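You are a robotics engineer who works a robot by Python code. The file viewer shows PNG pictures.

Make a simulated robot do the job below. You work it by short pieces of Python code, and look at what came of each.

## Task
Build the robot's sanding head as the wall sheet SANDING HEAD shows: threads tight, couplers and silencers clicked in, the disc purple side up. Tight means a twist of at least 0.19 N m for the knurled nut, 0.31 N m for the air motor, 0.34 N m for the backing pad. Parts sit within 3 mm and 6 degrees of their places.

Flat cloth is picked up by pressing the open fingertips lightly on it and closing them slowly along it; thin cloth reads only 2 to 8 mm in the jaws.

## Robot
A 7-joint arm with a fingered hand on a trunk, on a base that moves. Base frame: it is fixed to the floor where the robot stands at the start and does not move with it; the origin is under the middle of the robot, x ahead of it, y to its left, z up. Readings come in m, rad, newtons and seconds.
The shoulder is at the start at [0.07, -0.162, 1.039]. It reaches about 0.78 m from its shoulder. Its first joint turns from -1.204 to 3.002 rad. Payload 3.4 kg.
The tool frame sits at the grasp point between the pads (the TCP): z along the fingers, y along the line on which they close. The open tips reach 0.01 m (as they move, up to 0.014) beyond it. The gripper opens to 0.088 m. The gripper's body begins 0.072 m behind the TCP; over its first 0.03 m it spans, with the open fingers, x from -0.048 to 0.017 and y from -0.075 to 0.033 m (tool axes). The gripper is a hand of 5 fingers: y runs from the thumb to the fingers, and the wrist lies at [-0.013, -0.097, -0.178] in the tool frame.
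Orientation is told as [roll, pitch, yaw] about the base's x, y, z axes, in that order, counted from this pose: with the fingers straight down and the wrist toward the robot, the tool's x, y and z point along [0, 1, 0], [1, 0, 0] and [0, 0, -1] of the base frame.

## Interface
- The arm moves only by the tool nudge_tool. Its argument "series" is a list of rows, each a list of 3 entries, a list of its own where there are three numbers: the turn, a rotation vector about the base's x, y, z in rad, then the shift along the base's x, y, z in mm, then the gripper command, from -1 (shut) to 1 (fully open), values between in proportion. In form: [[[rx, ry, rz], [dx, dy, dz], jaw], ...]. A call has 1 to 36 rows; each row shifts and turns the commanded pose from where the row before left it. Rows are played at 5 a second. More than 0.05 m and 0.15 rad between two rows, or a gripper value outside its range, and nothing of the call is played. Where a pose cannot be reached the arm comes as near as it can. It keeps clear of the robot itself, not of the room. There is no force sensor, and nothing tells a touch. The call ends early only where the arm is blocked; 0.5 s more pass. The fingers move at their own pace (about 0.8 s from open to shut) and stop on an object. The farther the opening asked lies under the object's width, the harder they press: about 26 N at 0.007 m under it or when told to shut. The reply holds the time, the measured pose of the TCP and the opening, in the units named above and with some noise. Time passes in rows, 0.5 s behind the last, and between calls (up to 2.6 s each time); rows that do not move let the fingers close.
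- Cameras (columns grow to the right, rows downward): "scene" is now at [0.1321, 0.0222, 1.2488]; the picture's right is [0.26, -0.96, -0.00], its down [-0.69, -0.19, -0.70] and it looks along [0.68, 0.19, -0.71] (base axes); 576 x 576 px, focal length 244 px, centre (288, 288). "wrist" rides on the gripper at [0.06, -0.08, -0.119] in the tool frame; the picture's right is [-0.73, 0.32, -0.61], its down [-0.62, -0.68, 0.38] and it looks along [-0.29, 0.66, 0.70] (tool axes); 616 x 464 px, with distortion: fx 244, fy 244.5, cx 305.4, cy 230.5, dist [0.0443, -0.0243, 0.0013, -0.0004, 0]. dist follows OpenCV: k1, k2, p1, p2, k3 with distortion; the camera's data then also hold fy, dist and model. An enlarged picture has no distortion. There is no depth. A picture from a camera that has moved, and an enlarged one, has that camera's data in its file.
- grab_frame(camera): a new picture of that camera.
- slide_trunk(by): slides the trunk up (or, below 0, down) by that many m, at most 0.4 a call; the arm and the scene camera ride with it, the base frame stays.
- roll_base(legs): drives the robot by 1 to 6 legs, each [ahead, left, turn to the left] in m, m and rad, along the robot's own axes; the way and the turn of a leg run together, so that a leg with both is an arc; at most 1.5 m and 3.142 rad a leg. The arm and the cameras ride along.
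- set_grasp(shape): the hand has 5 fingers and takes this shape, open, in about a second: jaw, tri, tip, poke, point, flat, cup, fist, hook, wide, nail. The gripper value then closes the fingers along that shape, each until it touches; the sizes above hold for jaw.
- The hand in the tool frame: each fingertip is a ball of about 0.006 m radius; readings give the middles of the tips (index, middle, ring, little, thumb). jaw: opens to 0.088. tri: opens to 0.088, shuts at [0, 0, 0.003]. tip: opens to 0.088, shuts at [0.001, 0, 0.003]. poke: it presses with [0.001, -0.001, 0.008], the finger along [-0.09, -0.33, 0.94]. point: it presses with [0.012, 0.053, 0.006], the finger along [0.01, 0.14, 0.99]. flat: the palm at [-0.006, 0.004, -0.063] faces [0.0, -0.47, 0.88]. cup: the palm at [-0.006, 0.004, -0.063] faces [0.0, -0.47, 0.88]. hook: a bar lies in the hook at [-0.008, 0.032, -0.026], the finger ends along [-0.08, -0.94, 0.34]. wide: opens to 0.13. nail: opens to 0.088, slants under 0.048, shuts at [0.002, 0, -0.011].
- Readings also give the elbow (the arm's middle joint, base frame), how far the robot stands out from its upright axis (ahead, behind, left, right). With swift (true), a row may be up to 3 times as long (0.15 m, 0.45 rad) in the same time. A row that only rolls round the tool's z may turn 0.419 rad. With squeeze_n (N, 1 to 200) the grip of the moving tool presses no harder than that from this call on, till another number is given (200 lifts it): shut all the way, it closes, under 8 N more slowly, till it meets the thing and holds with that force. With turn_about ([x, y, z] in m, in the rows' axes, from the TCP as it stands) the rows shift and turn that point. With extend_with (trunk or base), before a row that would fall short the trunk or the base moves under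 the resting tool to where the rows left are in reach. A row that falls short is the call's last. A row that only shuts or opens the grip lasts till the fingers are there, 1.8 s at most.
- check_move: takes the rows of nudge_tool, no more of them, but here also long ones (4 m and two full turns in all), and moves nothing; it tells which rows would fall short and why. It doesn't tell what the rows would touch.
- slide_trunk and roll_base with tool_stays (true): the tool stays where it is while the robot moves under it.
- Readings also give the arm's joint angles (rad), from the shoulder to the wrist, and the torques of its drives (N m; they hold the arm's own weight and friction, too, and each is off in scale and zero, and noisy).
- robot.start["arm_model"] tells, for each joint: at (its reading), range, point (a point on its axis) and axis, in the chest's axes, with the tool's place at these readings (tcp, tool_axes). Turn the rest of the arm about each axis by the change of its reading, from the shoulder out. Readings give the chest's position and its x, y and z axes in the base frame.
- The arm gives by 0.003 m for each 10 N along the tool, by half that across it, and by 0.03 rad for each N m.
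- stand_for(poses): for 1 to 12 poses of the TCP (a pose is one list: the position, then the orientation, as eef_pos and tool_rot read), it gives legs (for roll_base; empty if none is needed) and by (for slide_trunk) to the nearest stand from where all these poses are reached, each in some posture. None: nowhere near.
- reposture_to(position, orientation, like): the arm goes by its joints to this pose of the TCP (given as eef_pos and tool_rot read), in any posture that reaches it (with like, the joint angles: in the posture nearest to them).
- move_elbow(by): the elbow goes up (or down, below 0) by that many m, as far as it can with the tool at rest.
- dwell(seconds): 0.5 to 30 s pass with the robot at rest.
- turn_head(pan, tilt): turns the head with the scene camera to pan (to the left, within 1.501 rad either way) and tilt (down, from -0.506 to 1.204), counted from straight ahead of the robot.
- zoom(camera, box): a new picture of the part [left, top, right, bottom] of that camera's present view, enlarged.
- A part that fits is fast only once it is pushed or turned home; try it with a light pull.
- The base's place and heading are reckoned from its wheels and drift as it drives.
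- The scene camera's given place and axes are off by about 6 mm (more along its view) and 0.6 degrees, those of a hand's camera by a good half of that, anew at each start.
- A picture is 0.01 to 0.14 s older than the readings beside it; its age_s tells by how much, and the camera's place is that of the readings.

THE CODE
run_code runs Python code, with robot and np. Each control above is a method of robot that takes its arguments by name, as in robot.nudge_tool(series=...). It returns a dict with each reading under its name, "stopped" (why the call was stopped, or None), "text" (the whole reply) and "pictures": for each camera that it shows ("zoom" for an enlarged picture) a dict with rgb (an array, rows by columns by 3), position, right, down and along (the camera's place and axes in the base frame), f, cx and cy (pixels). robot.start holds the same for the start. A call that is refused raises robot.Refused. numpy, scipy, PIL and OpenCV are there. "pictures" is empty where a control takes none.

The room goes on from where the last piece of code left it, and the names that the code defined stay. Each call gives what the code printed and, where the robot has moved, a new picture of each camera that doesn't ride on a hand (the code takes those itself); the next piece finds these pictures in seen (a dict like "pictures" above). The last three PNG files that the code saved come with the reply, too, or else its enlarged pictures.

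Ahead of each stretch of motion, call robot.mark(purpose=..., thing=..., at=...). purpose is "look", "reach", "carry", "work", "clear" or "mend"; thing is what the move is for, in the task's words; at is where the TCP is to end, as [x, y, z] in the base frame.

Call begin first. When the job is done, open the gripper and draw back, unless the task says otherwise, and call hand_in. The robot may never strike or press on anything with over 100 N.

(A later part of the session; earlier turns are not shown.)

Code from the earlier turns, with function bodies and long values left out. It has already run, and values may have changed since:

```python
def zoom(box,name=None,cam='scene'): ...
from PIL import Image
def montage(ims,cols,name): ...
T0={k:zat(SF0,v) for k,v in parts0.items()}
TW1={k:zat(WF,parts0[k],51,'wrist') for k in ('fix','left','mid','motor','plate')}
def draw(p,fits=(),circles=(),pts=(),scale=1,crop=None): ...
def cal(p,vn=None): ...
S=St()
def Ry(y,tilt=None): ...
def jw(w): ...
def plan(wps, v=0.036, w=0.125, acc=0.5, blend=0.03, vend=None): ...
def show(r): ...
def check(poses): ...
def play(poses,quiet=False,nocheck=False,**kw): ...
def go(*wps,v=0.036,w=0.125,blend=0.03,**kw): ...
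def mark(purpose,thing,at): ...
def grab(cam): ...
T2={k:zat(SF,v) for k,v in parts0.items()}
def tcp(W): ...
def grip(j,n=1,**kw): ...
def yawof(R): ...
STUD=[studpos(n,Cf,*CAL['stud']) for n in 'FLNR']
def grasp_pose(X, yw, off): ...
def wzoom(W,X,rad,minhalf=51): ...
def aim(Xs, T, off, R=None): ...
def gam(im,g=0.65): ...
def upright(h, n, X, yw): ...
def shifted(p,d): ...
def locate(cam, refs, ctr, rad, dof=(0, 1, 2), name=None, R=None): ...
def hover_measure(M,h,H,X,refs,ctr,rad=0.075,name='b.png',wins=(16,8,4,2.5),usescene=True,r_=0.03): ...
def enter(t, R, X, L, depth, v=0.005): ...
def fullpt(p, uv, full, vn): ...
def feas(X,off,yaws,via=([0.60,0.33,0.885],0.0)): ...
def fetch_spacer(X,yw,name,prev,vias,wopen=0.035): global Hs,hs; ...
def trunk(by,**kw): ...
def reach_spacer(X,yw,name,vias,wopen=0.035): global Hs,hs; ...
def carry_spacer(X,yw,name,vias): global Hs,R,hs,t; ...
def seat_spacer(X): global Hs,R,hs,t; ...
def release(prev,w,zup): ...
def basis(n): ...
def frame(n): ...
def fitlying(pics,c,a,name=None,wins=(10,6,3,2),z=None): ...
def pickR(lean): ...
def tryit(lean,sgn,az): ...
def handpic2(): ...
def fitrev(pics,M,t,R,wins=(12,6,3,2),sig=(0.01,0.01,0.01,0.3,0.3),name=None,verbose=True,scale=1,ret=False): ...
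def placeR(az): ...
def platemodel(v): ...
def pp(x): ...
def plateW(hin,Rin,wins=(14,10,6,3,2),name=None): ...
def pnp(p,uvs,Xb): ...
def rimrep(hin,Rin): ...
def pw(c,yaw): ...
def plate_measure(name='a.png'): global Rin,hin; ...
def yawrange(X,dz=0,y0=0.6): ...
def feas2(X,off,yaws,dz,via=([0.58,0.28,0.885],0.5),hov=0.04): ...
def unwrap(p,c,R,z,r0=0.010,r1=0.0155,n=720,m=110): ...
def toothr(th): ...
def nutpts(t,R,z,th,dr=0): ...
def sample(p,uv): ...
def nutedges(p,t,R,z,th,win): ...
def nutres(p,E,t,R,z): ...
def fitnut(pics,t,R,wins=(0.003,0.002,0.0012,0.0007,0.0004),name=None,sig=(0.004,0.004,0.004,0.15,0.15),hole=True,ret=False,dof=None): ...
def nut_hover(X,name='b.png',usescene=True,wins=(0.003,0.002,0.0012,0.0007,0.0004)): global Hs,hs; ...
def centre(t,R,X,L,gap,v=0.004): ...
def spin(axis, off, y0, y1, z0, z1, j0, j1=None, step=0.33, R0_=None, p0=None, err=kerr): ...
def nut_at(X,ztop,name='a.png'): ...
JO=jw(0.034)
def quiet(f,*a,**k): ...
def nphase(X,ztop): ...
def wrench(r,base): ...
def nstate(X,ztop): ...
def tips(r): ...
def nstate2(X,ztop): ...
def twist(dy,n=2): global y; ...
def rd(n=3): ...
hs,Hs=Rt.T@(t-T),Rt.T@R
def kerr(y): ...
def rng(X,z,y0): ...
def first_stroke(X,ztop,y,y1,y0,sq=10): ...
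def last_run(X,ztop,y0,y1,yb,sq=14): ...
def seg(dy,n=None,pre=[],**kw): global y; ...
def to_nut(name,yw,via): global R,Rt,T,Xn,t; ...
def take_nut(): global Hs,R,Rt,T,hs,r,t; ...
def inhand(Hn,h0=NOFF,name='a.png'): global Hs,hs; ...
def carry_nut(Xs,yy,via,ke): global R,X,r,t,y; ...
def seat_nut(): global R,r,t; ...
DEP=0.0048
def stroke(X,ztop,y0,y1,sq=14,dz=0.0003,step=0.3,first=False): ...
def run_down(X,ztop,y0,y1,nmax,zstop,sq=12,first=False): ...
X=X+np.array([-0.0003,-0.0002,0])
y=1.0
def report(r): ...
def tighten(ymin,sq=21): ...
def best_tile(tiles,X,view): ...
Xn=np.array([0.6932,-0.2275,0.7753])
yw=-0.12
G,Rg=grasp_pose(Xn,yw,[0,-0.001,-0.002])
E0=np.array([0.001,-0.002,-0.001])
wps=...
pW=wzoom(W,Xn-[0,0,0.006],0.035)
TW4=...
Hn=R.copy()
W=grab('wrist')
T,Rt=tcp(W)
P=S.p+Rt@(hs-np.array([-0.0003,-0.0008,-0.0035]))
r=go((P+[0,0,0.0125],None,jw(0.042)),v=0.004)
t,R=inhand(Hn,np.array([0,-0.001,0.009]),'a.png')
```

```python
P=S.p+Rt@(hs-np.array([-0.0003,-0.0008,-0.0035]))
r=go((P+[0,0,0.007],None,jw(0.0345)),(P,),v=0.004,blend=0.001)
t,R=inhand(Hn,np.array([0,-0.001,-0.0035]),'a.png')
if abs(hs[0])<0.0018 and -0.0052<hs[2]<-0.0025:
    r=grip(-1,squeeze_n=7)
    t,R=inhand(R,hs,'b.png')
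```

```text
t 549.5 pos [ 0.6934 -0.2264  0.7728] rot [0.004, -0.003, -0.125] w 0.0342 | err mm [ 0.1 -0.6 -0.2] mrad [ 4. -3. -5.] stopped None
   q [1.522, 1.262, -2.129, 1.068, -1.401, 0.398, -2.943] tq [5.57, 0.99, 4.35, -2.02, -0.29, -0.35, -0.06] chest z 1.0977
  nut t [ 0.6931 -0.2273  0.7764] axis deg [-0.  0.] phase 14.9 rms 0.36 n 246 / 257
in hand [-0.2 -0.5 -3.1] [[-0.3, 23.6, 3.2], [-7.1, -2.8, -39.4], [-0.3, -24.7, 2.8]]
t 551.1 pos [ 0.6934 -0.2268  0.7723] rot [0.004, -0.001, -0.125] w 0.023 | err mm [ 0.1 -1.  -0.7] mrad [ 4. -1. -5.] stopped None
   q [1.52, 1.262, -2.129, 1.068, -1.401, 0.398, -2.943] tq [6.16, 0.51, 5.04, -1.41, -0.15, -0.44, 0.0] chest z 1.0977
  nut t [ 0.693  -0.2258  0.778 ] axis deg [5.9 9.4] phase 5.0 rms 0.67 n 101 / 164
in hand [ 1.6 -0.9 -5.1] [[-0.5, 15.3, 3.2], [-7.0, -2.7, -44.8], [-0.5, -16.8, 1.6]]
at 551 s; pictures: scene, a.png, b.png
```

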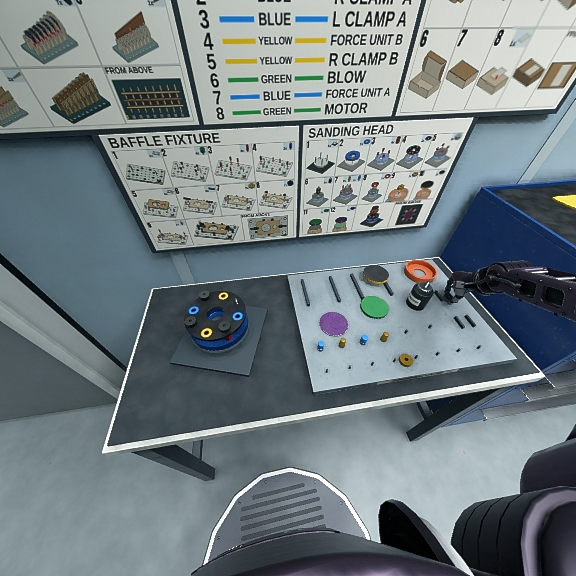

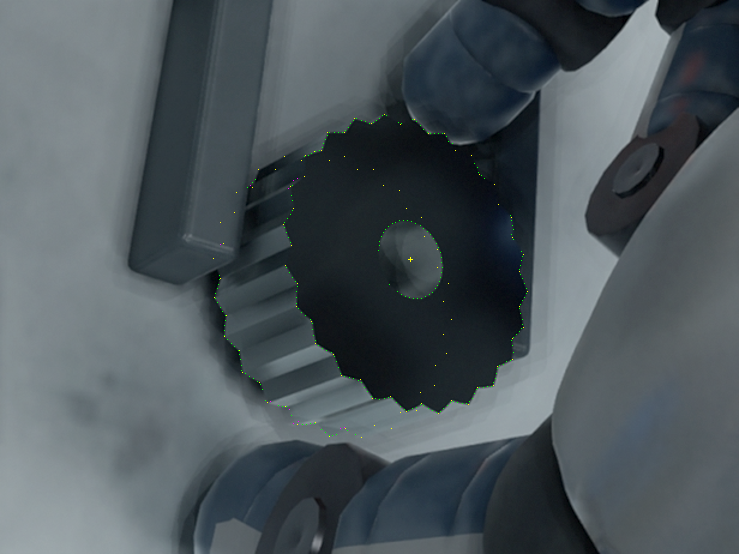

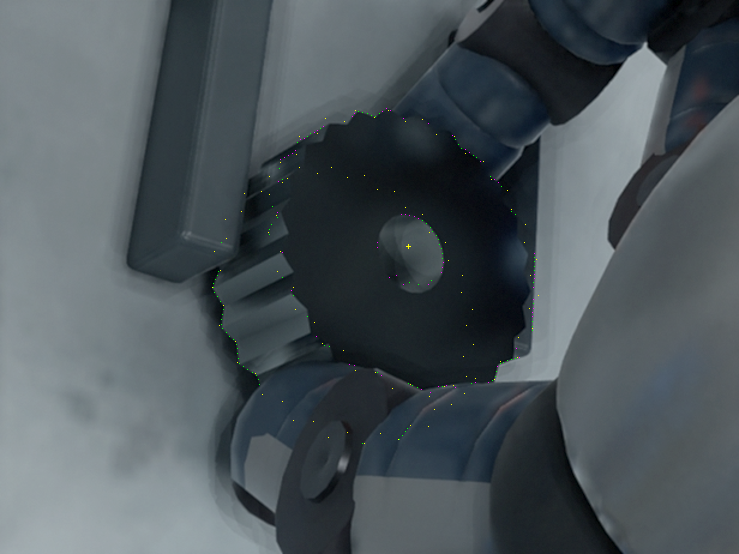

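```python
ua=np.array([np.cos(0.204),np.sin(0.204),0])
r=go((S.p-0.002*ua+[0,0,0.003],),(S.p-0.005*ua+[0,0,0.016],),v=0.004,blend=0.001)
t,R=inhand(Hn,np.array([-0.0002,-0.0005,-0.0031]),'b.png')
```

```text
t 552.7 pos [ 0.6889 -0.2283  0.7886] rot [0.004, -0.001, -0.125] w 0.022 | err mm [ 0.5 -1.4 -0.4] mrad [ 4. -1. -5.] stopped None
   q [1.585, 1.306, -2.133, 1.127, -1.48, 0.445, -2.892] tq [6.28, 0.11, 5.58, -1.13, -0.18, -0.4, 0.05] chest z 1.0977
  nut t [ 0.6884 -0.2282  0.7919] axis deg [0.5 1.3] phase 0.1 rms 0.42 n 238 / 253
in hand [ 0.7 -0.4 -3.7] [[1.4, 15.0, 2.7], [-6.8, -2.4, -48.4], [-0.5, -16.8, 1.6]]
at 553 s; pictures: scene, b.png
```

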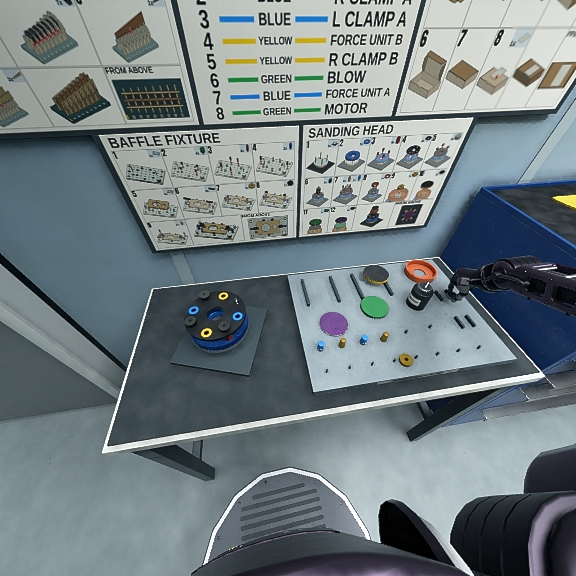

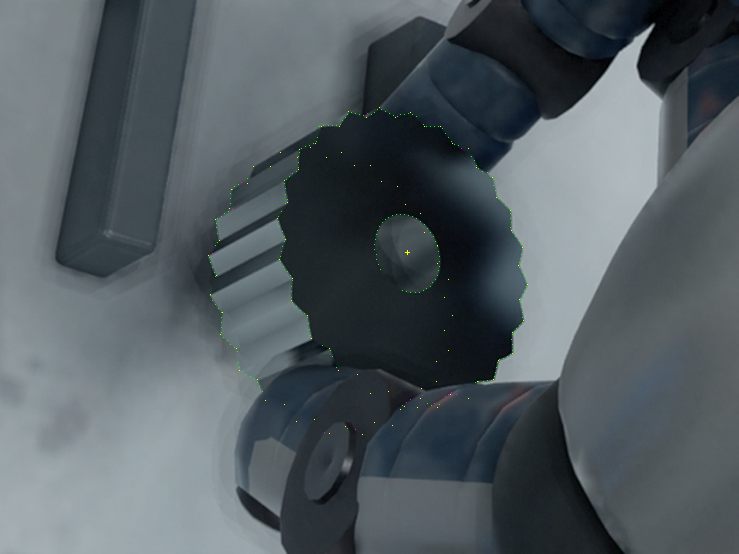

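```python
carry_nut(STUD[3],1.15,lambda p0,Ph,Rh:[(p0+[-0.02,0.0,0.075],),([0.61,-0.15,0.892],-0.05),([0.59,0.15,0.892],0.55),(Ph+[0.0,-0.025,0.02],Rh)],[0.0005,-0.0012,-0.0006])
```

```text
30 None
t 559.7 pos [0.5981 0.356  0.8717] rot [0.033, -0.012, 1.143] w 0.0217 | err mm [ 0.8 -1.7 -0.3] mrad [ 7.  4. -7.] stopped None
   q [1.676, 0.461, -1.902, 1.616, -1.669, 0.642, -2.803] tq [10.3, 0.24, 6.91, -0.07, -0.11, -0.5, -0.07] chest z 1.0991
  cam shifts mm: wrist [-0.5  0.1  0.5] scene [-0.5  0.2 -0. ]  true-cmd [-0.4 -1.6 -0.5]
  nut t [0.5959 0.3561 0.8751] axis deg [-0.1 -0.5] phase 10.9 rms 0.38 n 212 / 232
  bottom - tip mm [-1.22 -0.09  6.98] top z 0.8751 in hand [ 1.1 -0.3 -3.5] phase in hand 9.7
at 560 s; pictures: scene, b.png
```

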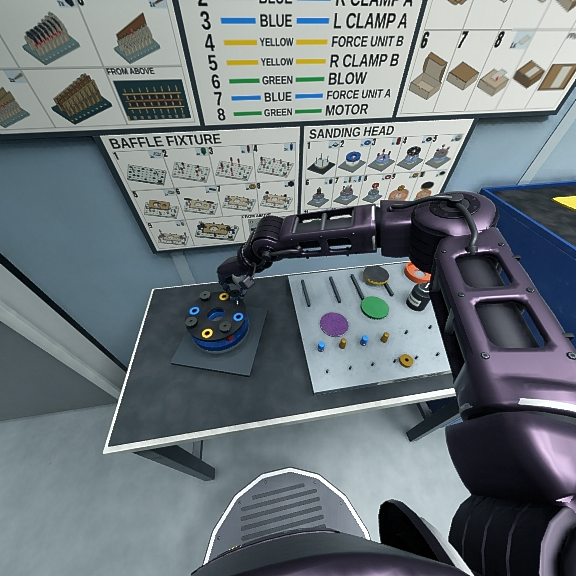

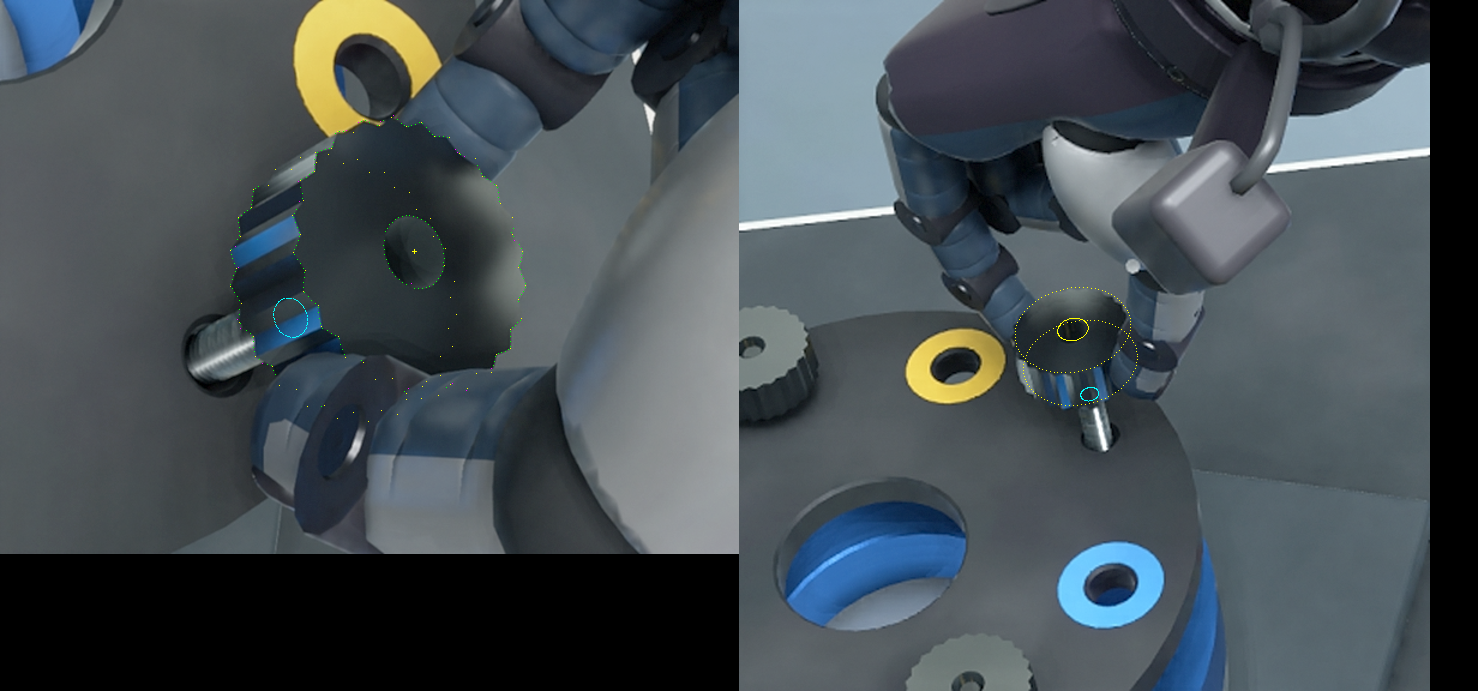

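```python
seat_nut()
```

```text
t 560.6 pos [0.5982 0.3564 0.8667] rot [0.03, -0.002, 1.146] w 0.0217 | err mm [-0.  -1.5 -0.4] mrad [ 6.  4. -4.] stopped None
   q [1.669, 0.45, -1.908, 1.602, -1.67, 0.646, -2.805] tq [9.87, -0.71, 6.77, -0.43, -0.25, -0.56, 0.07] chest z 1.0991
  cam shifts mm: wrist [-1.  -0.1 -0.4] scene [-0.4  0.2 -0. ]  true-cmd [-0.7 -1.7  0.1]
  nut t [0.5965 0.3563 0.8706] axis deg [-0.1  0.2] phase 10.8 rms 0.39 n 223 / 239
  bottom - tip mm [-0.58 -0.13  2.5 ] top z 0.8706 in hand [ 1.  -0.3 -3.5] phase in hand 9.7
t 561.7 pos [0.5985 0.3557 0.8608] rot [0.03, -0.002, 1.146] w 0.0189 | err mm [-0.3 -2.3 -0.8] mrad [ 2.  1. -4.] stopped None
   q [1.658, 0.449, -1.909, 1.595, -1.677, 0.637, -2.806] tq [9.91, -0.87, 6.6, 0.07, -0.26, -0.55, 0.06] chest z 1.0991
  cam shifts mm: wrist [ 0.3 -0.4  1. ] scene [-0.4  0.3 -0. ]  true-cmd [-0.2 -2.2 -0. ]
  nut t [0.5976 0.3558 0.8647] axis deg [ 2.3 -0.3] phase 9.2 rms 0.46 n 203 / 218
  bottom - tip mm [-0.17 -0.4  -3.48] top z 0.8647 in hand [ 1.  -0.3 -3.1] phase in hand 11.4
t 563.0 pos [0.5987 0.3565 0.8554] rot [0.028, -0.004, 1.146] w 0.0182 | err mm [-0.1 -1.5  1.1] mrad [ 3. -1. -4.] stopped None
   q [1.644, 0.443, -1.915, 1.592, -1.693, 0.628, -2.8] tq [9.21, -1.21, 5.71, -0.4, -0.2, -0.42, -0.1] chest z 1.0992
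  cam shifts mm: wrist [-1.9 -0.7  1. ] scene [-0.6  0.3 -0. ]  true-cmd [-1.3 -1.5  0.8]
  nut t [0.5962 0.3562 0.8584] axis deg [-0.3 -0. ] phase 9.1 rms 0.42 n 198 / 214
  bottom - tip mm [-0.88 -0.11 -9.79] top z 0.8584 in hand [ 1.2 -0.8 -3.2] phase in hand 11.4
[(-1.17, 'row 33 (row 33: joint 3, 6 at its end (1 is at the shoulder); short by 0.002 m and 0.087 rad; no clear posture reaches the last pose from here; it does with the'), (1.3, 'row 4, 5, 6, 7, 8, 9, 10, 11, 12, 13, 14, 15, 16, 17, 18, 19, 20, 21, 22, 23, 24, 25, 26, 27, 28, 29, 30, 31, 32, 33, 34, 35, 36 (row 4: joint 7 at its end (1 i')]
at 563 s; pictures: scene, b.png
```

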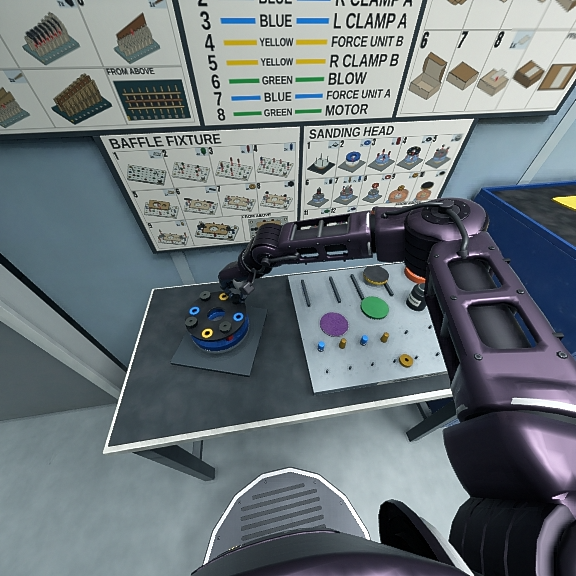

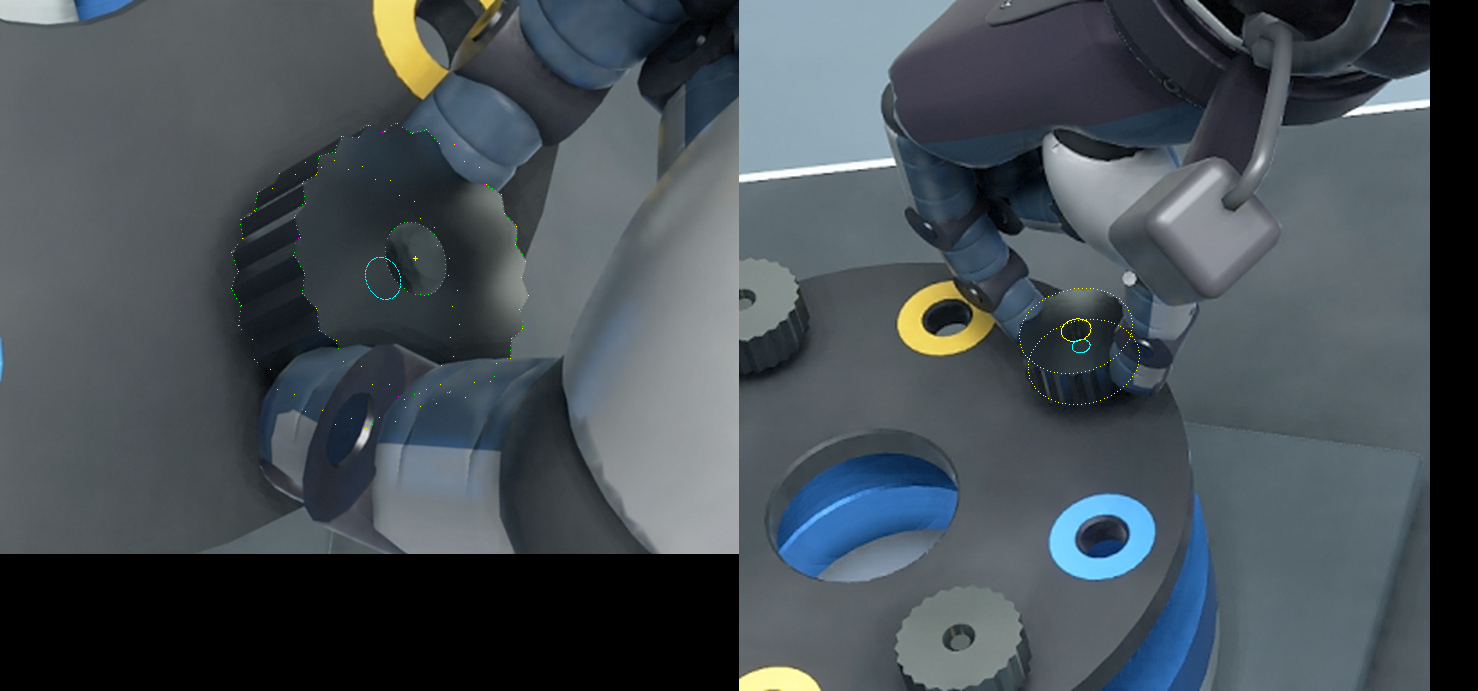

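```python
mark('work','knurled nut',[X[0],X[1],0.849])
X=X+np.array([-0.0004,-0.0002,0])
Y0,Y1=1.22,-1.02;YR=[Y1,Y0];KE=[np.array([0.5,-0.5,0])*1e-3,np.array([-0.5,-1.7,0])*1e-3];off=np.array([0.0005,-0.0008])
z=0.8584-0.0038;y_=y-0.1
r=play([(np.r_[X[:2],z]-Ry(y_)@np.r_[off,0]-kerr(y_),Ry(y_),-1)]+spin(X,off,y_,Y1,z,z-0.0003,-1,step=0.3,err=kerr));print(tips(r))
t,R,T=nut_at(X,0.858,'b.png')
r=robot.set_grasp(shape='tri');S.j=1;S.last=r
t,R,T=nut_at(X,0.858)
```

```text
t 565.2 pos [0.596  0.3556 0.8535] rot [0.002, 0.003, -1.029] w 0.0194 | err mm [-0.2 -0.1 -0.8] mrad [ 4. -0. -9.] stopped None
   q [1.876, -0.272, -2.435, 1.136, -1.25, 1.412, -0.686] tq [9.22, 2.3, 1.81, -2.96, -0.32, 0.77, 0.05] chest z 1.1011
[[0.9, 13.2, 2.4], [-6.8, -2.4, -48.4], [-0.4, -16.4, 1.8]]
  nut t [0.5965 0.3577 0.8582] axis deg [ 0. -0.] phase 8.9 rms 0.45 n 169 / 184
  top z 0.85821 xy off [-0.25  1.55] in hand [ 1.2 -2.1 -4. ] true-cmd [ 0.3 -0.4 -0.1]
  nut t [0.5965 0.3576 0.858 ] axis deg [-0.2  0. ] phase 10.2 rms 0.36 n 222 / 247
  top z 0.85797 xy off [-0.22  1.44] in hand [ 2.  -3.1 -4.1] true-cmd [ 0.1 -1.8 -0.5]
at 566 s; pictures: scene, b.png, a.png
```

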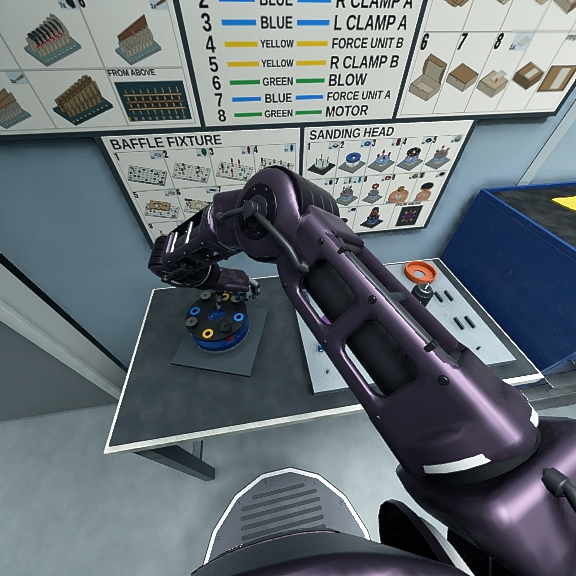

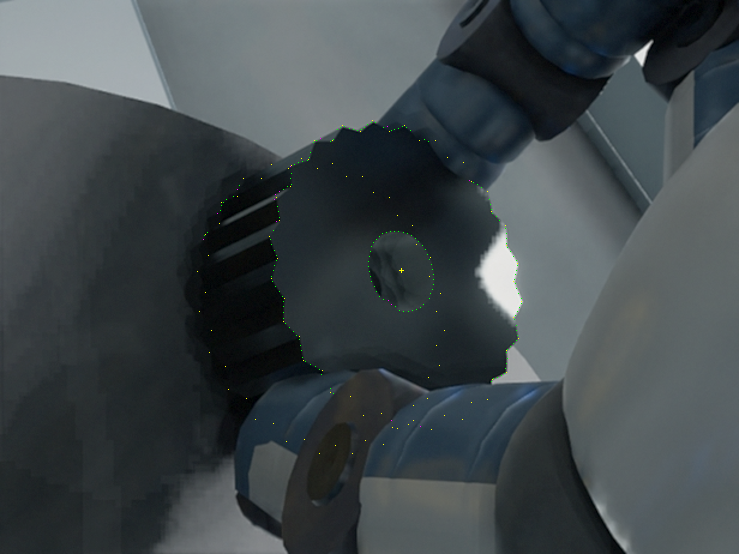

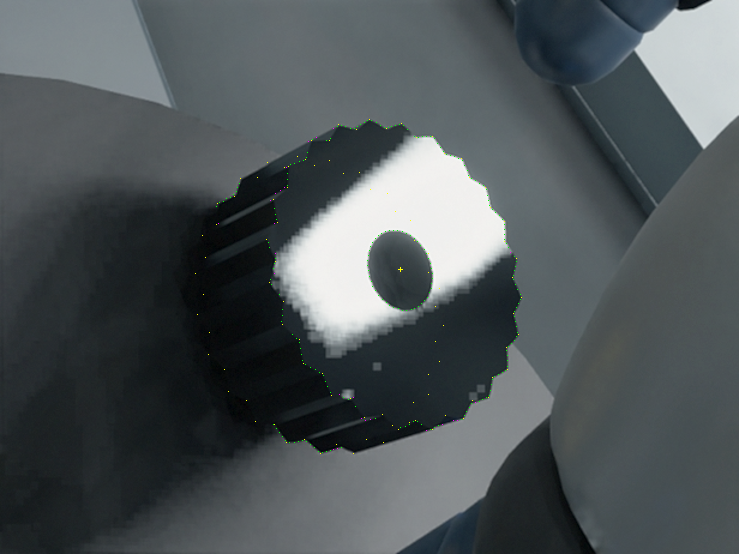

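```python
KE=[np.array([0.4,-2.4,0])*1e-3,np.array([-0.5,-1.7,0])*1e-3];off=np.array([-0.0008,-0.001])
rows=spin(X,off,Y1,Y0,S.p[2],0.858-DEP,JO,step=0.33,err=kerr)
rows=[(p,R_,JO+(1-JO)*max(0,1-(i+1)/5)) for i,(p,R_,j) in enumerate(rows)]
rows[0]=(S.p+0.4*(rows[0][0]-S.p),rows[0][1],rows[0][2]);rows[1]=(rows[1][0]+0.3*(S.p-rows[1][0]),rows[1][1],rows[1][2])
r=play(rows);t,R,T=nut_at(X,0.858)
def run_down(X,ztop,y0,y1,nmax,zstop,sq=12,first=False):
    per=abs(Y0-y1)/2/np.pi*0.001;est=ztop
    for k in range(nmax):
        r=quiet(stroke,X,est,y0 if k==0 else Y0,y1,sq=sq,dz=per);t,R,T=quiet(nut_at,X,est-per);Rt=tcp(grab('wrist'))[1];h=Rt.T@(t-T)
        pred=est-per;m=0.5*(t[2]+r['top']);est=0.5*(pred+m)
        d=-S.R@(h-np.r_[off,-DEP-0.0007]);d[2]=(T-S.p)[2]+0.0007
        print(k,'top',round(t[2],5),round(r['top'],5),'est',round(est,5),'ph',round(np.degrees(yawof(R))%15,1),'h0',np.round(h*1000,1),'h1',np.round(r['h']*1000,1),r['joint torques'][4:],'chest',r['chest position'][2])
        S.p=S.p+np.where(np.abs(d)>0.0009,0.7*d,0)
        if m-pred>0.0004 or est<zstop:break
    return est
ztop=run_down(X,0.85805,Y0,Y1,9,0.8547,sq=12)
```

```text
t 568.2 pos [0.5971 0.3571 0.8534] rot [0.005, -0.007, 1.215] w 0.0335 | err mm [ 0.3 -2.   0.2] mrad [ 8.  2. -5.] stopped None
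   q [1.794, 0.372, -2.162, 1.588, -1.511, 0.426, -2.894] tq [9.89, -0.11, 6.13, -1.15, -0.21, -0.38, 0.11] chest z 1.1017
  nut t [0.5965 0.3569 0.8582] axis deg [-0.2 -0. ] phase 11.0 rms 0.37 n 283 / 289
  top z 0.85823 xy off [-0.22  0.72] in hand [-0.7 -0.9 -5. ] true-cmd [-0.7 -1.1 -0. ]
0 top 0.85784 0.85777 est 0.85775 ph 5.4 h0 [-0.3 -0.9 -4.3] h1 [-1.7 -1.9 -5.8] [-0.37, 0.72, -0.05] chest 1.1006
1 top 0.85742 0.85732 est 0.85738 ph 13.7 h0 [-1.3 -0.8 -5.1] h1 [-0.9 -1.3 -5.4] [-0.76, 0.55, 0.0] chest 1.1
2 top 0.85729 0.85701 est 0.85709 ph 13.5 h0 [-0.6 -0.6 -4.9] h1 [-1.4 -1.6 -5.4] [-0.47, 0.69, -0.06] chest 1.1005
3 top 0.85664 0.85007 est 0.85504 ph 8.3 h0 [-1.5 -0.5 -4.4] h1 [-2.3  5.1  1.6] [-0.94, 0.62, 0.18] chest 1.1007
4 top 0.85649 0.8564 est 0.85556 ph 3.6 h0 [-0.7  0.3 -7.6] h1 [-0.1 -1.2 -6.1] [-0.38, 0.83, -0.07] chest 1.0999
at 599 s; pictures: scene, a.png
```

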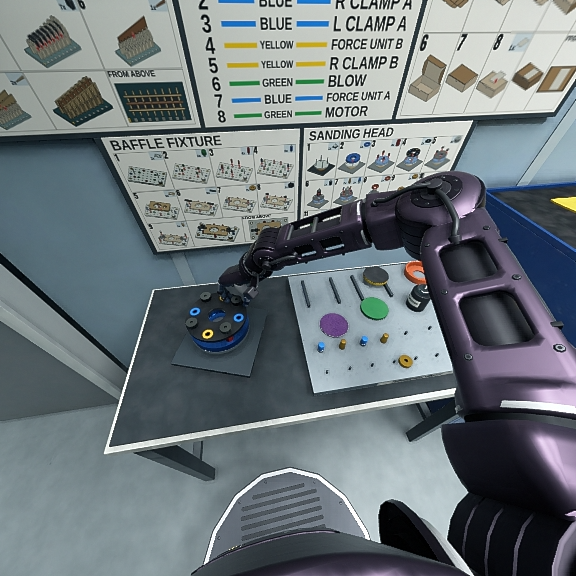

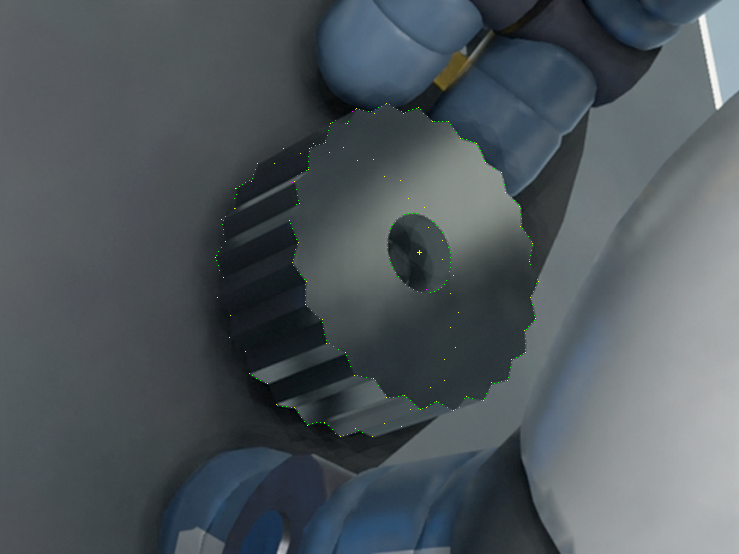

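```python
def run_down(X,ztop,y0,y1,nmax,zstop,sq=12):
    per=abs(Y0-y1)/2/np.pi*0.001;est=ztop
    for k in range(nmax):
        r=quiet(stroke,X,est,y0 if k==0 else Y0,y1,sq=sq,dz=per);t,R,T=quiet(nut_at,X,est-per);Rt=tcp(grab('wrist'))[1];h=Rt.T@(t-T)
        pred=est-per;m=np.median([t[2],r['top'],pred]);est=0.5*(pred+m)
        d=-S.R@(h-np.r_[off,-DEP-0.0007]);d[2]=(T-S.p)[2]+0.0007
        print(k,'top',round(t[2],5),round(r['top'],5),'est',round(est,5),'ph',round(np.degrees(yawof(R))%15,1),'h0',np.round(h*1000,1),'h1',np.round(r['h']*1000,1),r['joint torques'][4:],'chest',r['chest position'][2])
        if np.abs(d).max()<0.003:S.p=S.p+np.where(np.abs(d)>0.0009,0.7*d,0)
        if m-pred>0.0004 or est<zstop:break
    return est
P=np.r_[X[:2],0.8564-DEP]-Ry(Y0)@np.r_[off,0]-kerr(Y0);play([(P,S.R,JO)],quiet=True)
ztop=run_down(X,0.8564,Y0,Y1,5,0.8546,sq=12)
```

```text
0 top 0.85606 0.85607 est 0.85605 ph 3.1 h0 [-0.4 -0.3 -5.1] h1 [-1.1 -1.5 -6.6] [-0.2, 1.17, -0.1] chest 1.098
1 top 0.85561 0.84882 est 0.85565 ph 11.0 h0 [-1.1 -0.6 -4.7] h1 [-3.5  4.2  1.2] [-0.79, 0.65, 0.11] chest 1.0981
2 top 0.85548 0.85089 est 0.85529 ph 0.2 h0 [-0.9  0.3 -5.3] h1 [-2.3  2.5 -1.1] [-0.5, 1.15, -0.06] chest 1.0981
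3 top 0.85503 0.85498 est 0.85496 ph 5.8 h0 [-0.9 -0.7 -3.8] h1 [-0.6 -1.  -5.1] [-0.61, 0.84, 0.1] chest 1.0972
4 top 0.85488 0.85458 est 0.8546 ph 1.6 h0 [-1.3  0.1 -4.5] h1 [-0.3 -1.1 -4.7] [-0.15, 0.97, -0.13] chest 1.1001
at 631 s; pictures: scene, a.png
```

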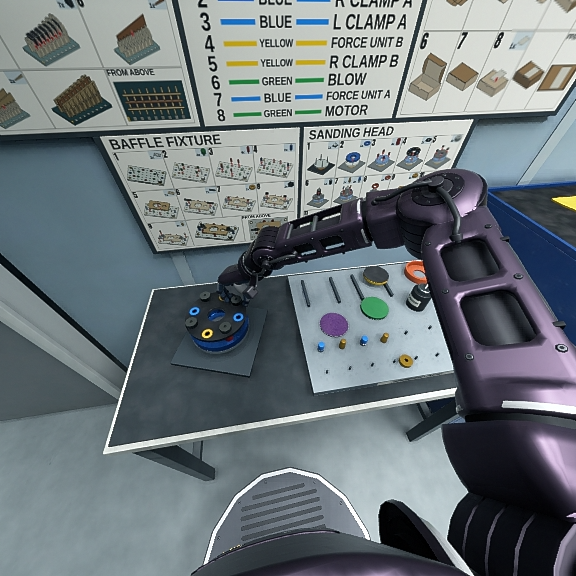

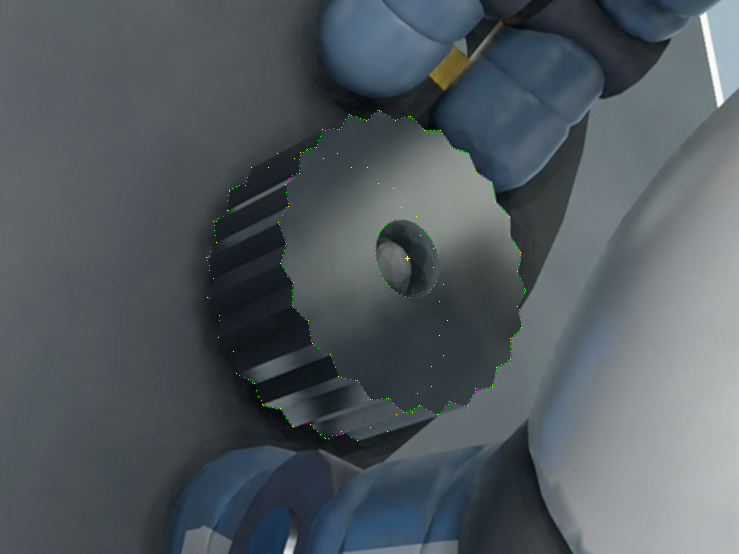

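```python
ztop=0.8545;y=Y0
P=S.p+S.R@(np.array([-0.0013,0.0001,-0.0045])-np.array([-0.0008,-0.001,-0.006]));z=P[2]
S.p=S.p-np.r_[(P-(np.r_[X[:2],z]-Ry(y)@np.r_[off,0]-kerr(y)))[:2],0];P=np.r_[X[:2],z]-Ry(y)@np.r_[off,0]-kerr(y)
r=play([(P,S.R,JO),(P,S.R,-1)],squeeze_n=18,quiet=True);base=r['joint torques'];report(r)
r=play(spin(X,off,y,Y1,z,z-0.0003,-1,step=0.3,err=kerr),quiet=True);y=Y1;report(r)
r0=play([(S.p,S.R,JO)]+spin(X,off,y,1.1,S.p[2],S.p[2],JO,step=0.36,err=kerr),quiet=True);y=1.1;base=r0['joint torques'];report(r0)
def tighten(ymin,sq=21):
    r=grip(-1,squeeze_n=sq,quiet=True);report(r);ph=r['ph'];still=0;tot=0;k=0
    while y-0.22>=ymin-1e-6:
        r=seg(-0.22);adv=(ph-r['ph']+1.2)%15-1.2;ph=r['ph'];tot+=adv;print('    advanced',round(adv,1),'total',round(tot,1))
        still=still+1 if (adv<3 and k>0) else 0;k+=1
        if still>=2 or (still>=1 and r['h'][0]>0.001) or abs(r['h'][0])>0.0035:break
    return r
ztop=0.8543
if abs(r0['h'][0]+0.0008)<0.0015 and -0.0075<r0['h'][2]<-0.005: r=tighten(-0.9)
```

```text
y 1.22 top 0.85471 phase 0.5 h [-0.8 -0.8 -6.7] [[8.3, 13.8, 3.4], [-7.9, 12.7, 3.0], [-0.8, -15.6, 1.7]] [-0.14, -0.83, 0.13] (array([0., 0., 0.]), np.float64(0.0))
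y -1.02 top 0.85441 phase 8.0 h [-1.6 -0.9 -6.2] [[8.2, 12.9, 3.0], [-7.8, 14.5, 3.1], [-0.8, -15.6, 1.7]] [-0.59, 0.15, 0.1] (array([-0.9,  7.4,  1.2]), np.float64(-0.05))
y 1.1 top 0.85466 phase 8.2 h [-0.9 -2.3 -6.1] [[7.3, 23.1, 2.3], [-6.5, 23.9, 4.7], [-1.0, -23.8, 2.6]] [-0.24, -0.36, 0.05] (array([0., 0., 0.]), np.float64(0.0))
y 1.1 top 0.85429 phase 8.2 h [-1.  -1.6 -6.6] [[8.5, 13.0, 3.2], [-8.0, 12.7, 2.7], [0.1, -15.9, 1.8]] [-0.31, -0.57, 0.01] (array([-0.8,  0.6, -1.5]), np.float64(-0.04))
y 0.88 top 0.85421 phase 5.1 h [-1.7 -1.8 -6.7] [[7.1, 11.7, 3.3], [-5.9, 14.5, 3.3], [-2.6, -17.0, 1.6]] [-0.28, -0.26, 0.0] (array([-0.9, -1.1, -1.8]), np.float64(-0.03))
    advanced 3.2 total 3.2
y 0.66 top 0.8544 phase 7.3 h [-1.5 -1.9 -6.6] [[7.1, 11.7, 3.3], [-6.7, 12.8, 3.6], [-2.6, -17.0, 1.6]] [-0.51, -0.12, 0.17] (array([-0.7,  1.8, -0.7]), np.float64(0.16))
    advanced 12.8 total 15.9
y 0.44 top 0.85434 phase 11.8 h [-1.6 -2.  -6.5] [[7.1, 11.7, 3.3], [-6.7, 12.8, 3.6], [-2.6, -17.0, 1.6]] [-0.69, 0.0, 0.28] (array([-0.3,  2.4, -1.6]), np.float64(0.26))
    advanced 10.5 total 26.5
y 0.22 top 0.85411 phase 2.1 h [-1.9 -1.9 -6.7] [[7.1, 11.7, 3.3], [-6.4, 14.2, 3.0], [-2.6, -17.0, 1.6]] [-0.58, 0.06, 0.32] (array([-0.1,  1.4, -2.3]), np.float64(0.31))
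    advanced 9.6 total 36.1
y 0.0 top 0.85421 phase 10.4 h [-1.3 -2.  -6.4] [[7.1, 11.7, 3.3], [-5.4, 13.3, 3.2], [-2.6, -17.0, 1.6]] [-0.62, -0.3, 0.4] (array([ 1.8,  0.8, -2.4]), np.float64(0.34))
    advanced 6.7 total 42.8
y -0.22 top 0.85417 phase 10.0 h [ 1.4 -1.9 -6.3] [[7.3, 14.3, 4.2], [-8.0, 10.6, 3.0], [-1.2, -16.2, 2.6]] [-1.02, -0.73, 0.66] (array([ 5.9,  2.5, -1.1]), np.float64(0.5))
    advanced 0.4 total 43.2
at 644 s; pictures: scene, a.png
```

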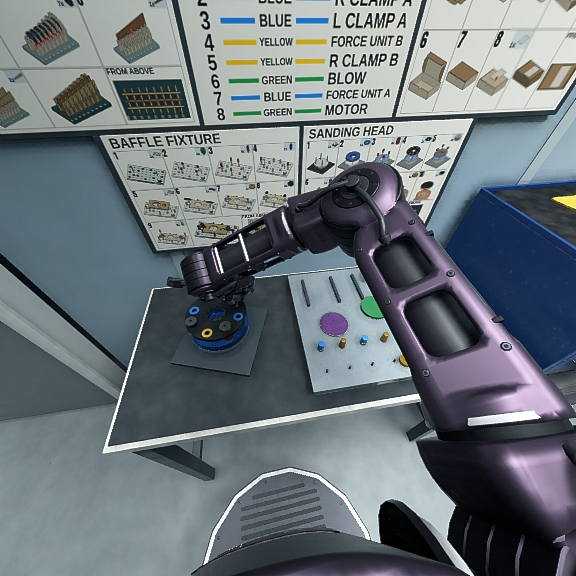

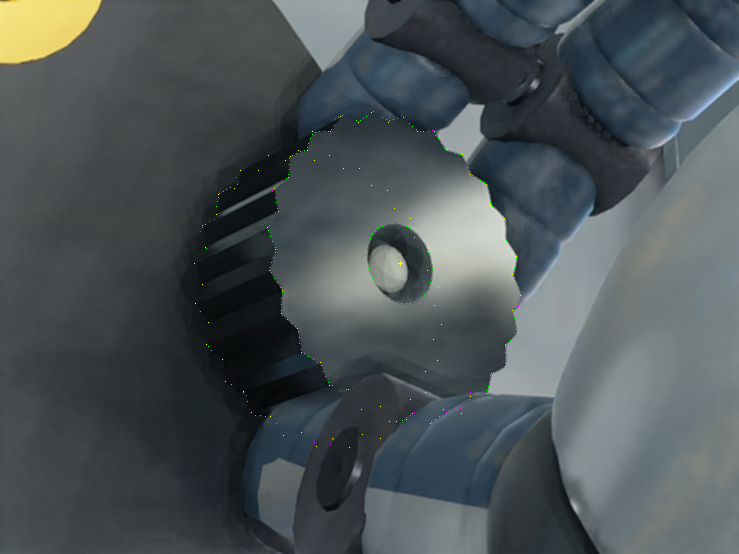

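```python
rA=r
release('knurled nut',0.045,0.885);r0=S.last;print(wrench(rA,r0['joint torques']))
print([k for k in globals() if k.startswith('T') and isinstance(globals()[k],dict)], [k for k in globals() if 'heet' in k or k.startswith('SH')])
import os;print(len(os.listdir('.')),[f for f in os.listdir('.') if not f[0].isdigit()][:60])
gam(Image.fromarray(TW4['motor']['rgb']),0.7).save('a.png')
```

```text
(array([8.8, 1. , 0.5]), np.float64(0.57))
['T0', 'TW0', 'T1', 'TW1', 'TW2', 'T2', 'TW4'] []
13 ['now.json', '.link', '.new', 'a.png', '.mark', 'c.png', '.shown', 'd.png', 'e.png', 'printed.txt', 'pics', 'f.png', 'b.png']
at 645 s; pictures: scene, a.png
```

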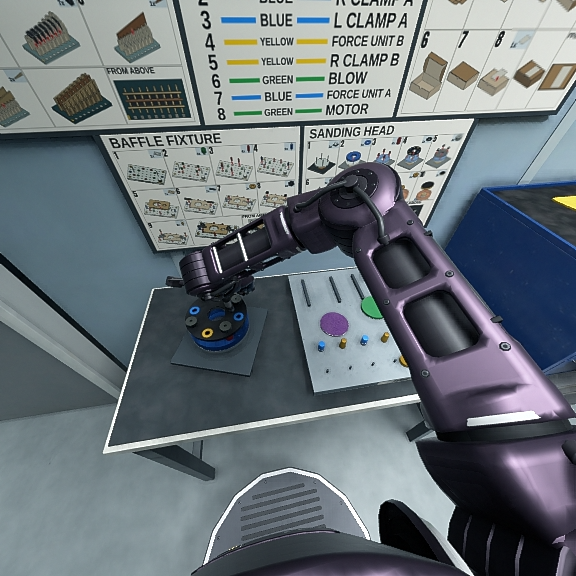

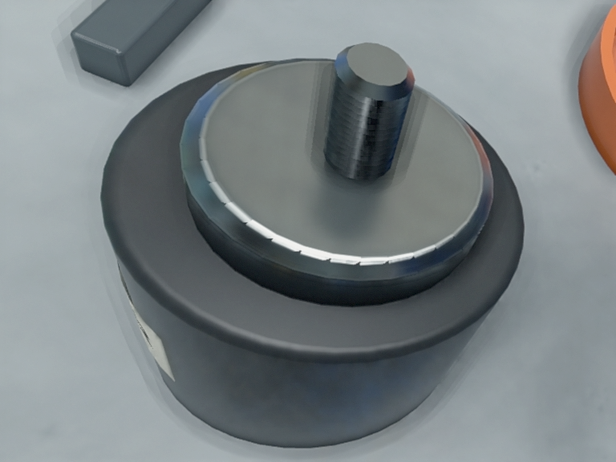

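```python
Xm=np.array([0.676,-0.134,0.831]);pm=cal(TW4['motor']);VM=[pm]
for tl,v in ((T0,'S0'),(T2,'S2'),(TW1,'W1')):
    o=best_tile(tl,Xm-[0,0,0.02],v);print(v,[round(a[0]) for a in o])
    if o:VM.append(o[0][1])
ims=[]
for p in VM:
    cs=[(np.r_[Xm[:2],z],r_,np.array([0,0,1.])) for z,r_ in ((0.851,0.003),(0.831,0.0165),(0.820,0.026),(0.7587,0.026))]
    ims.append(gam(draw(p,circles=cs,scale=1.3),0.7))
montage(ims,2,'a.png')
```

```text
S0 [221, 26, 5]
S2 [253, 45]
W1 [225, 6]
at 645 s; pictures: a.png
```

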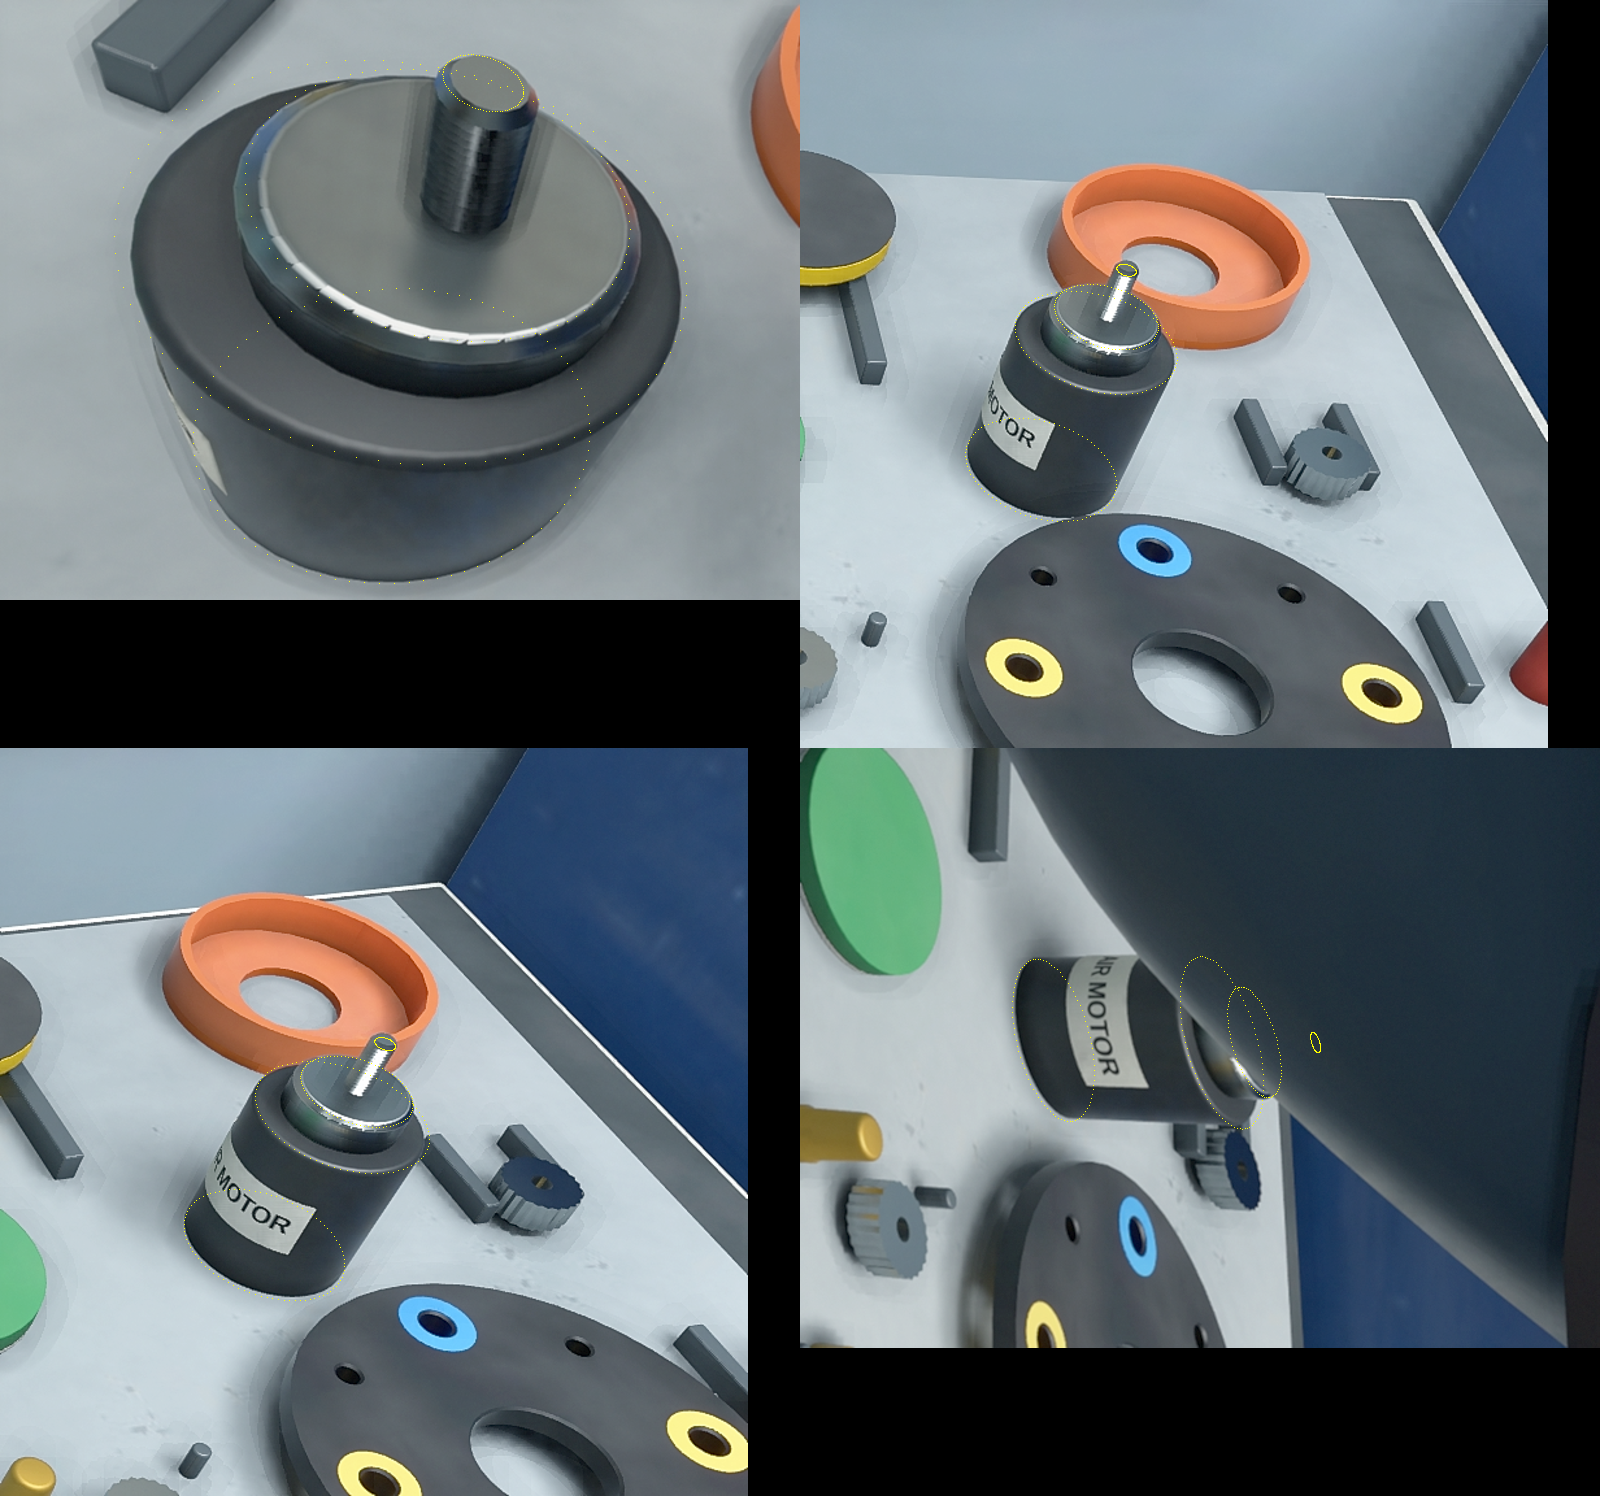

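```python
Xm=np.array([0.676,-0.134,0.831]);MOFF=np.array([-0.0005,-0.001,-0.025]);yw=-0.1
G,Rg=grasp_pose(Xm,yw,MOFF);E0=np.array([0.001,-0.001,-0.001])
wps=[(np.array([S.p[0],S.p[1],0.885]),),([0.64,0.10,0.895],-0.1,jw(0.06)),(G-E0+[0,0.015,0.085],Rg,jw(0.072)),(G-E0+[0,0,0.045],)]
print(check(plan(wps+[(G-E0,)],v=0.042)))
mark('reach','air motor',G)
r=go(*wps,v=0.044);print(np.round(np.array(r['fingertips'])*1000,1))
MM=[('c',0.0,0.0165,None,'all'),('s',-0.0125,0.055,0.0253,None),('c',0.0208,0.0031,None,'all')]
W=grab('wrist');pW=wzoom(W,Xm-[0,0,0.015],0.035)
t,R=fitrev([pW],MM,Xm,np.eye(3),sig=(0.004,0.004,0.002,0.003,0.003),name='a.png');T,Rt=tcp(W);print(np.round(Rt.T@(t-T)*1000,1))
SF=grab('scene');sheet=[zoom(b) for b in ([300,175,390,240],[380,170,450,235],[305,140,460,240])]
montage([gam(Image.fromarray(s['rgb']),0.9) for s in sheet],3,'b.png')
```

```text
None
t 649.0 pos [ 0.6752 -0.1341  0.8518] rot [0.003, 0.001, -0.108] w 0.0703 | err mm [-0.8 -1.5 -0.2] mrad [ 3.  1. -8.] stopped None
   q [1.817, 1.382, -2.119, 1.583, -1.988, 0.74, -2.356] tq [5.47, -3.15, 6.53, 0.11, -0.35, -0.39, 0.08] chest z 1.103
[[  7.3  41.3   2.8]
 [ -7.   42.2   2.5]
 [-21.2  -6.1 -46.5]
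 [-29.5  -6.2 -52.5]
 [  0.4 -42.3   2.3]]
  fit t [ 0.6789 -0.1354  0.8271] axis deg [ 1.26 -0.01 57.28] rms 0.61 n 115 / 122
[-1.7  4.5 23.9]
at 649 s; pictures: scene, a.png, b.png
```

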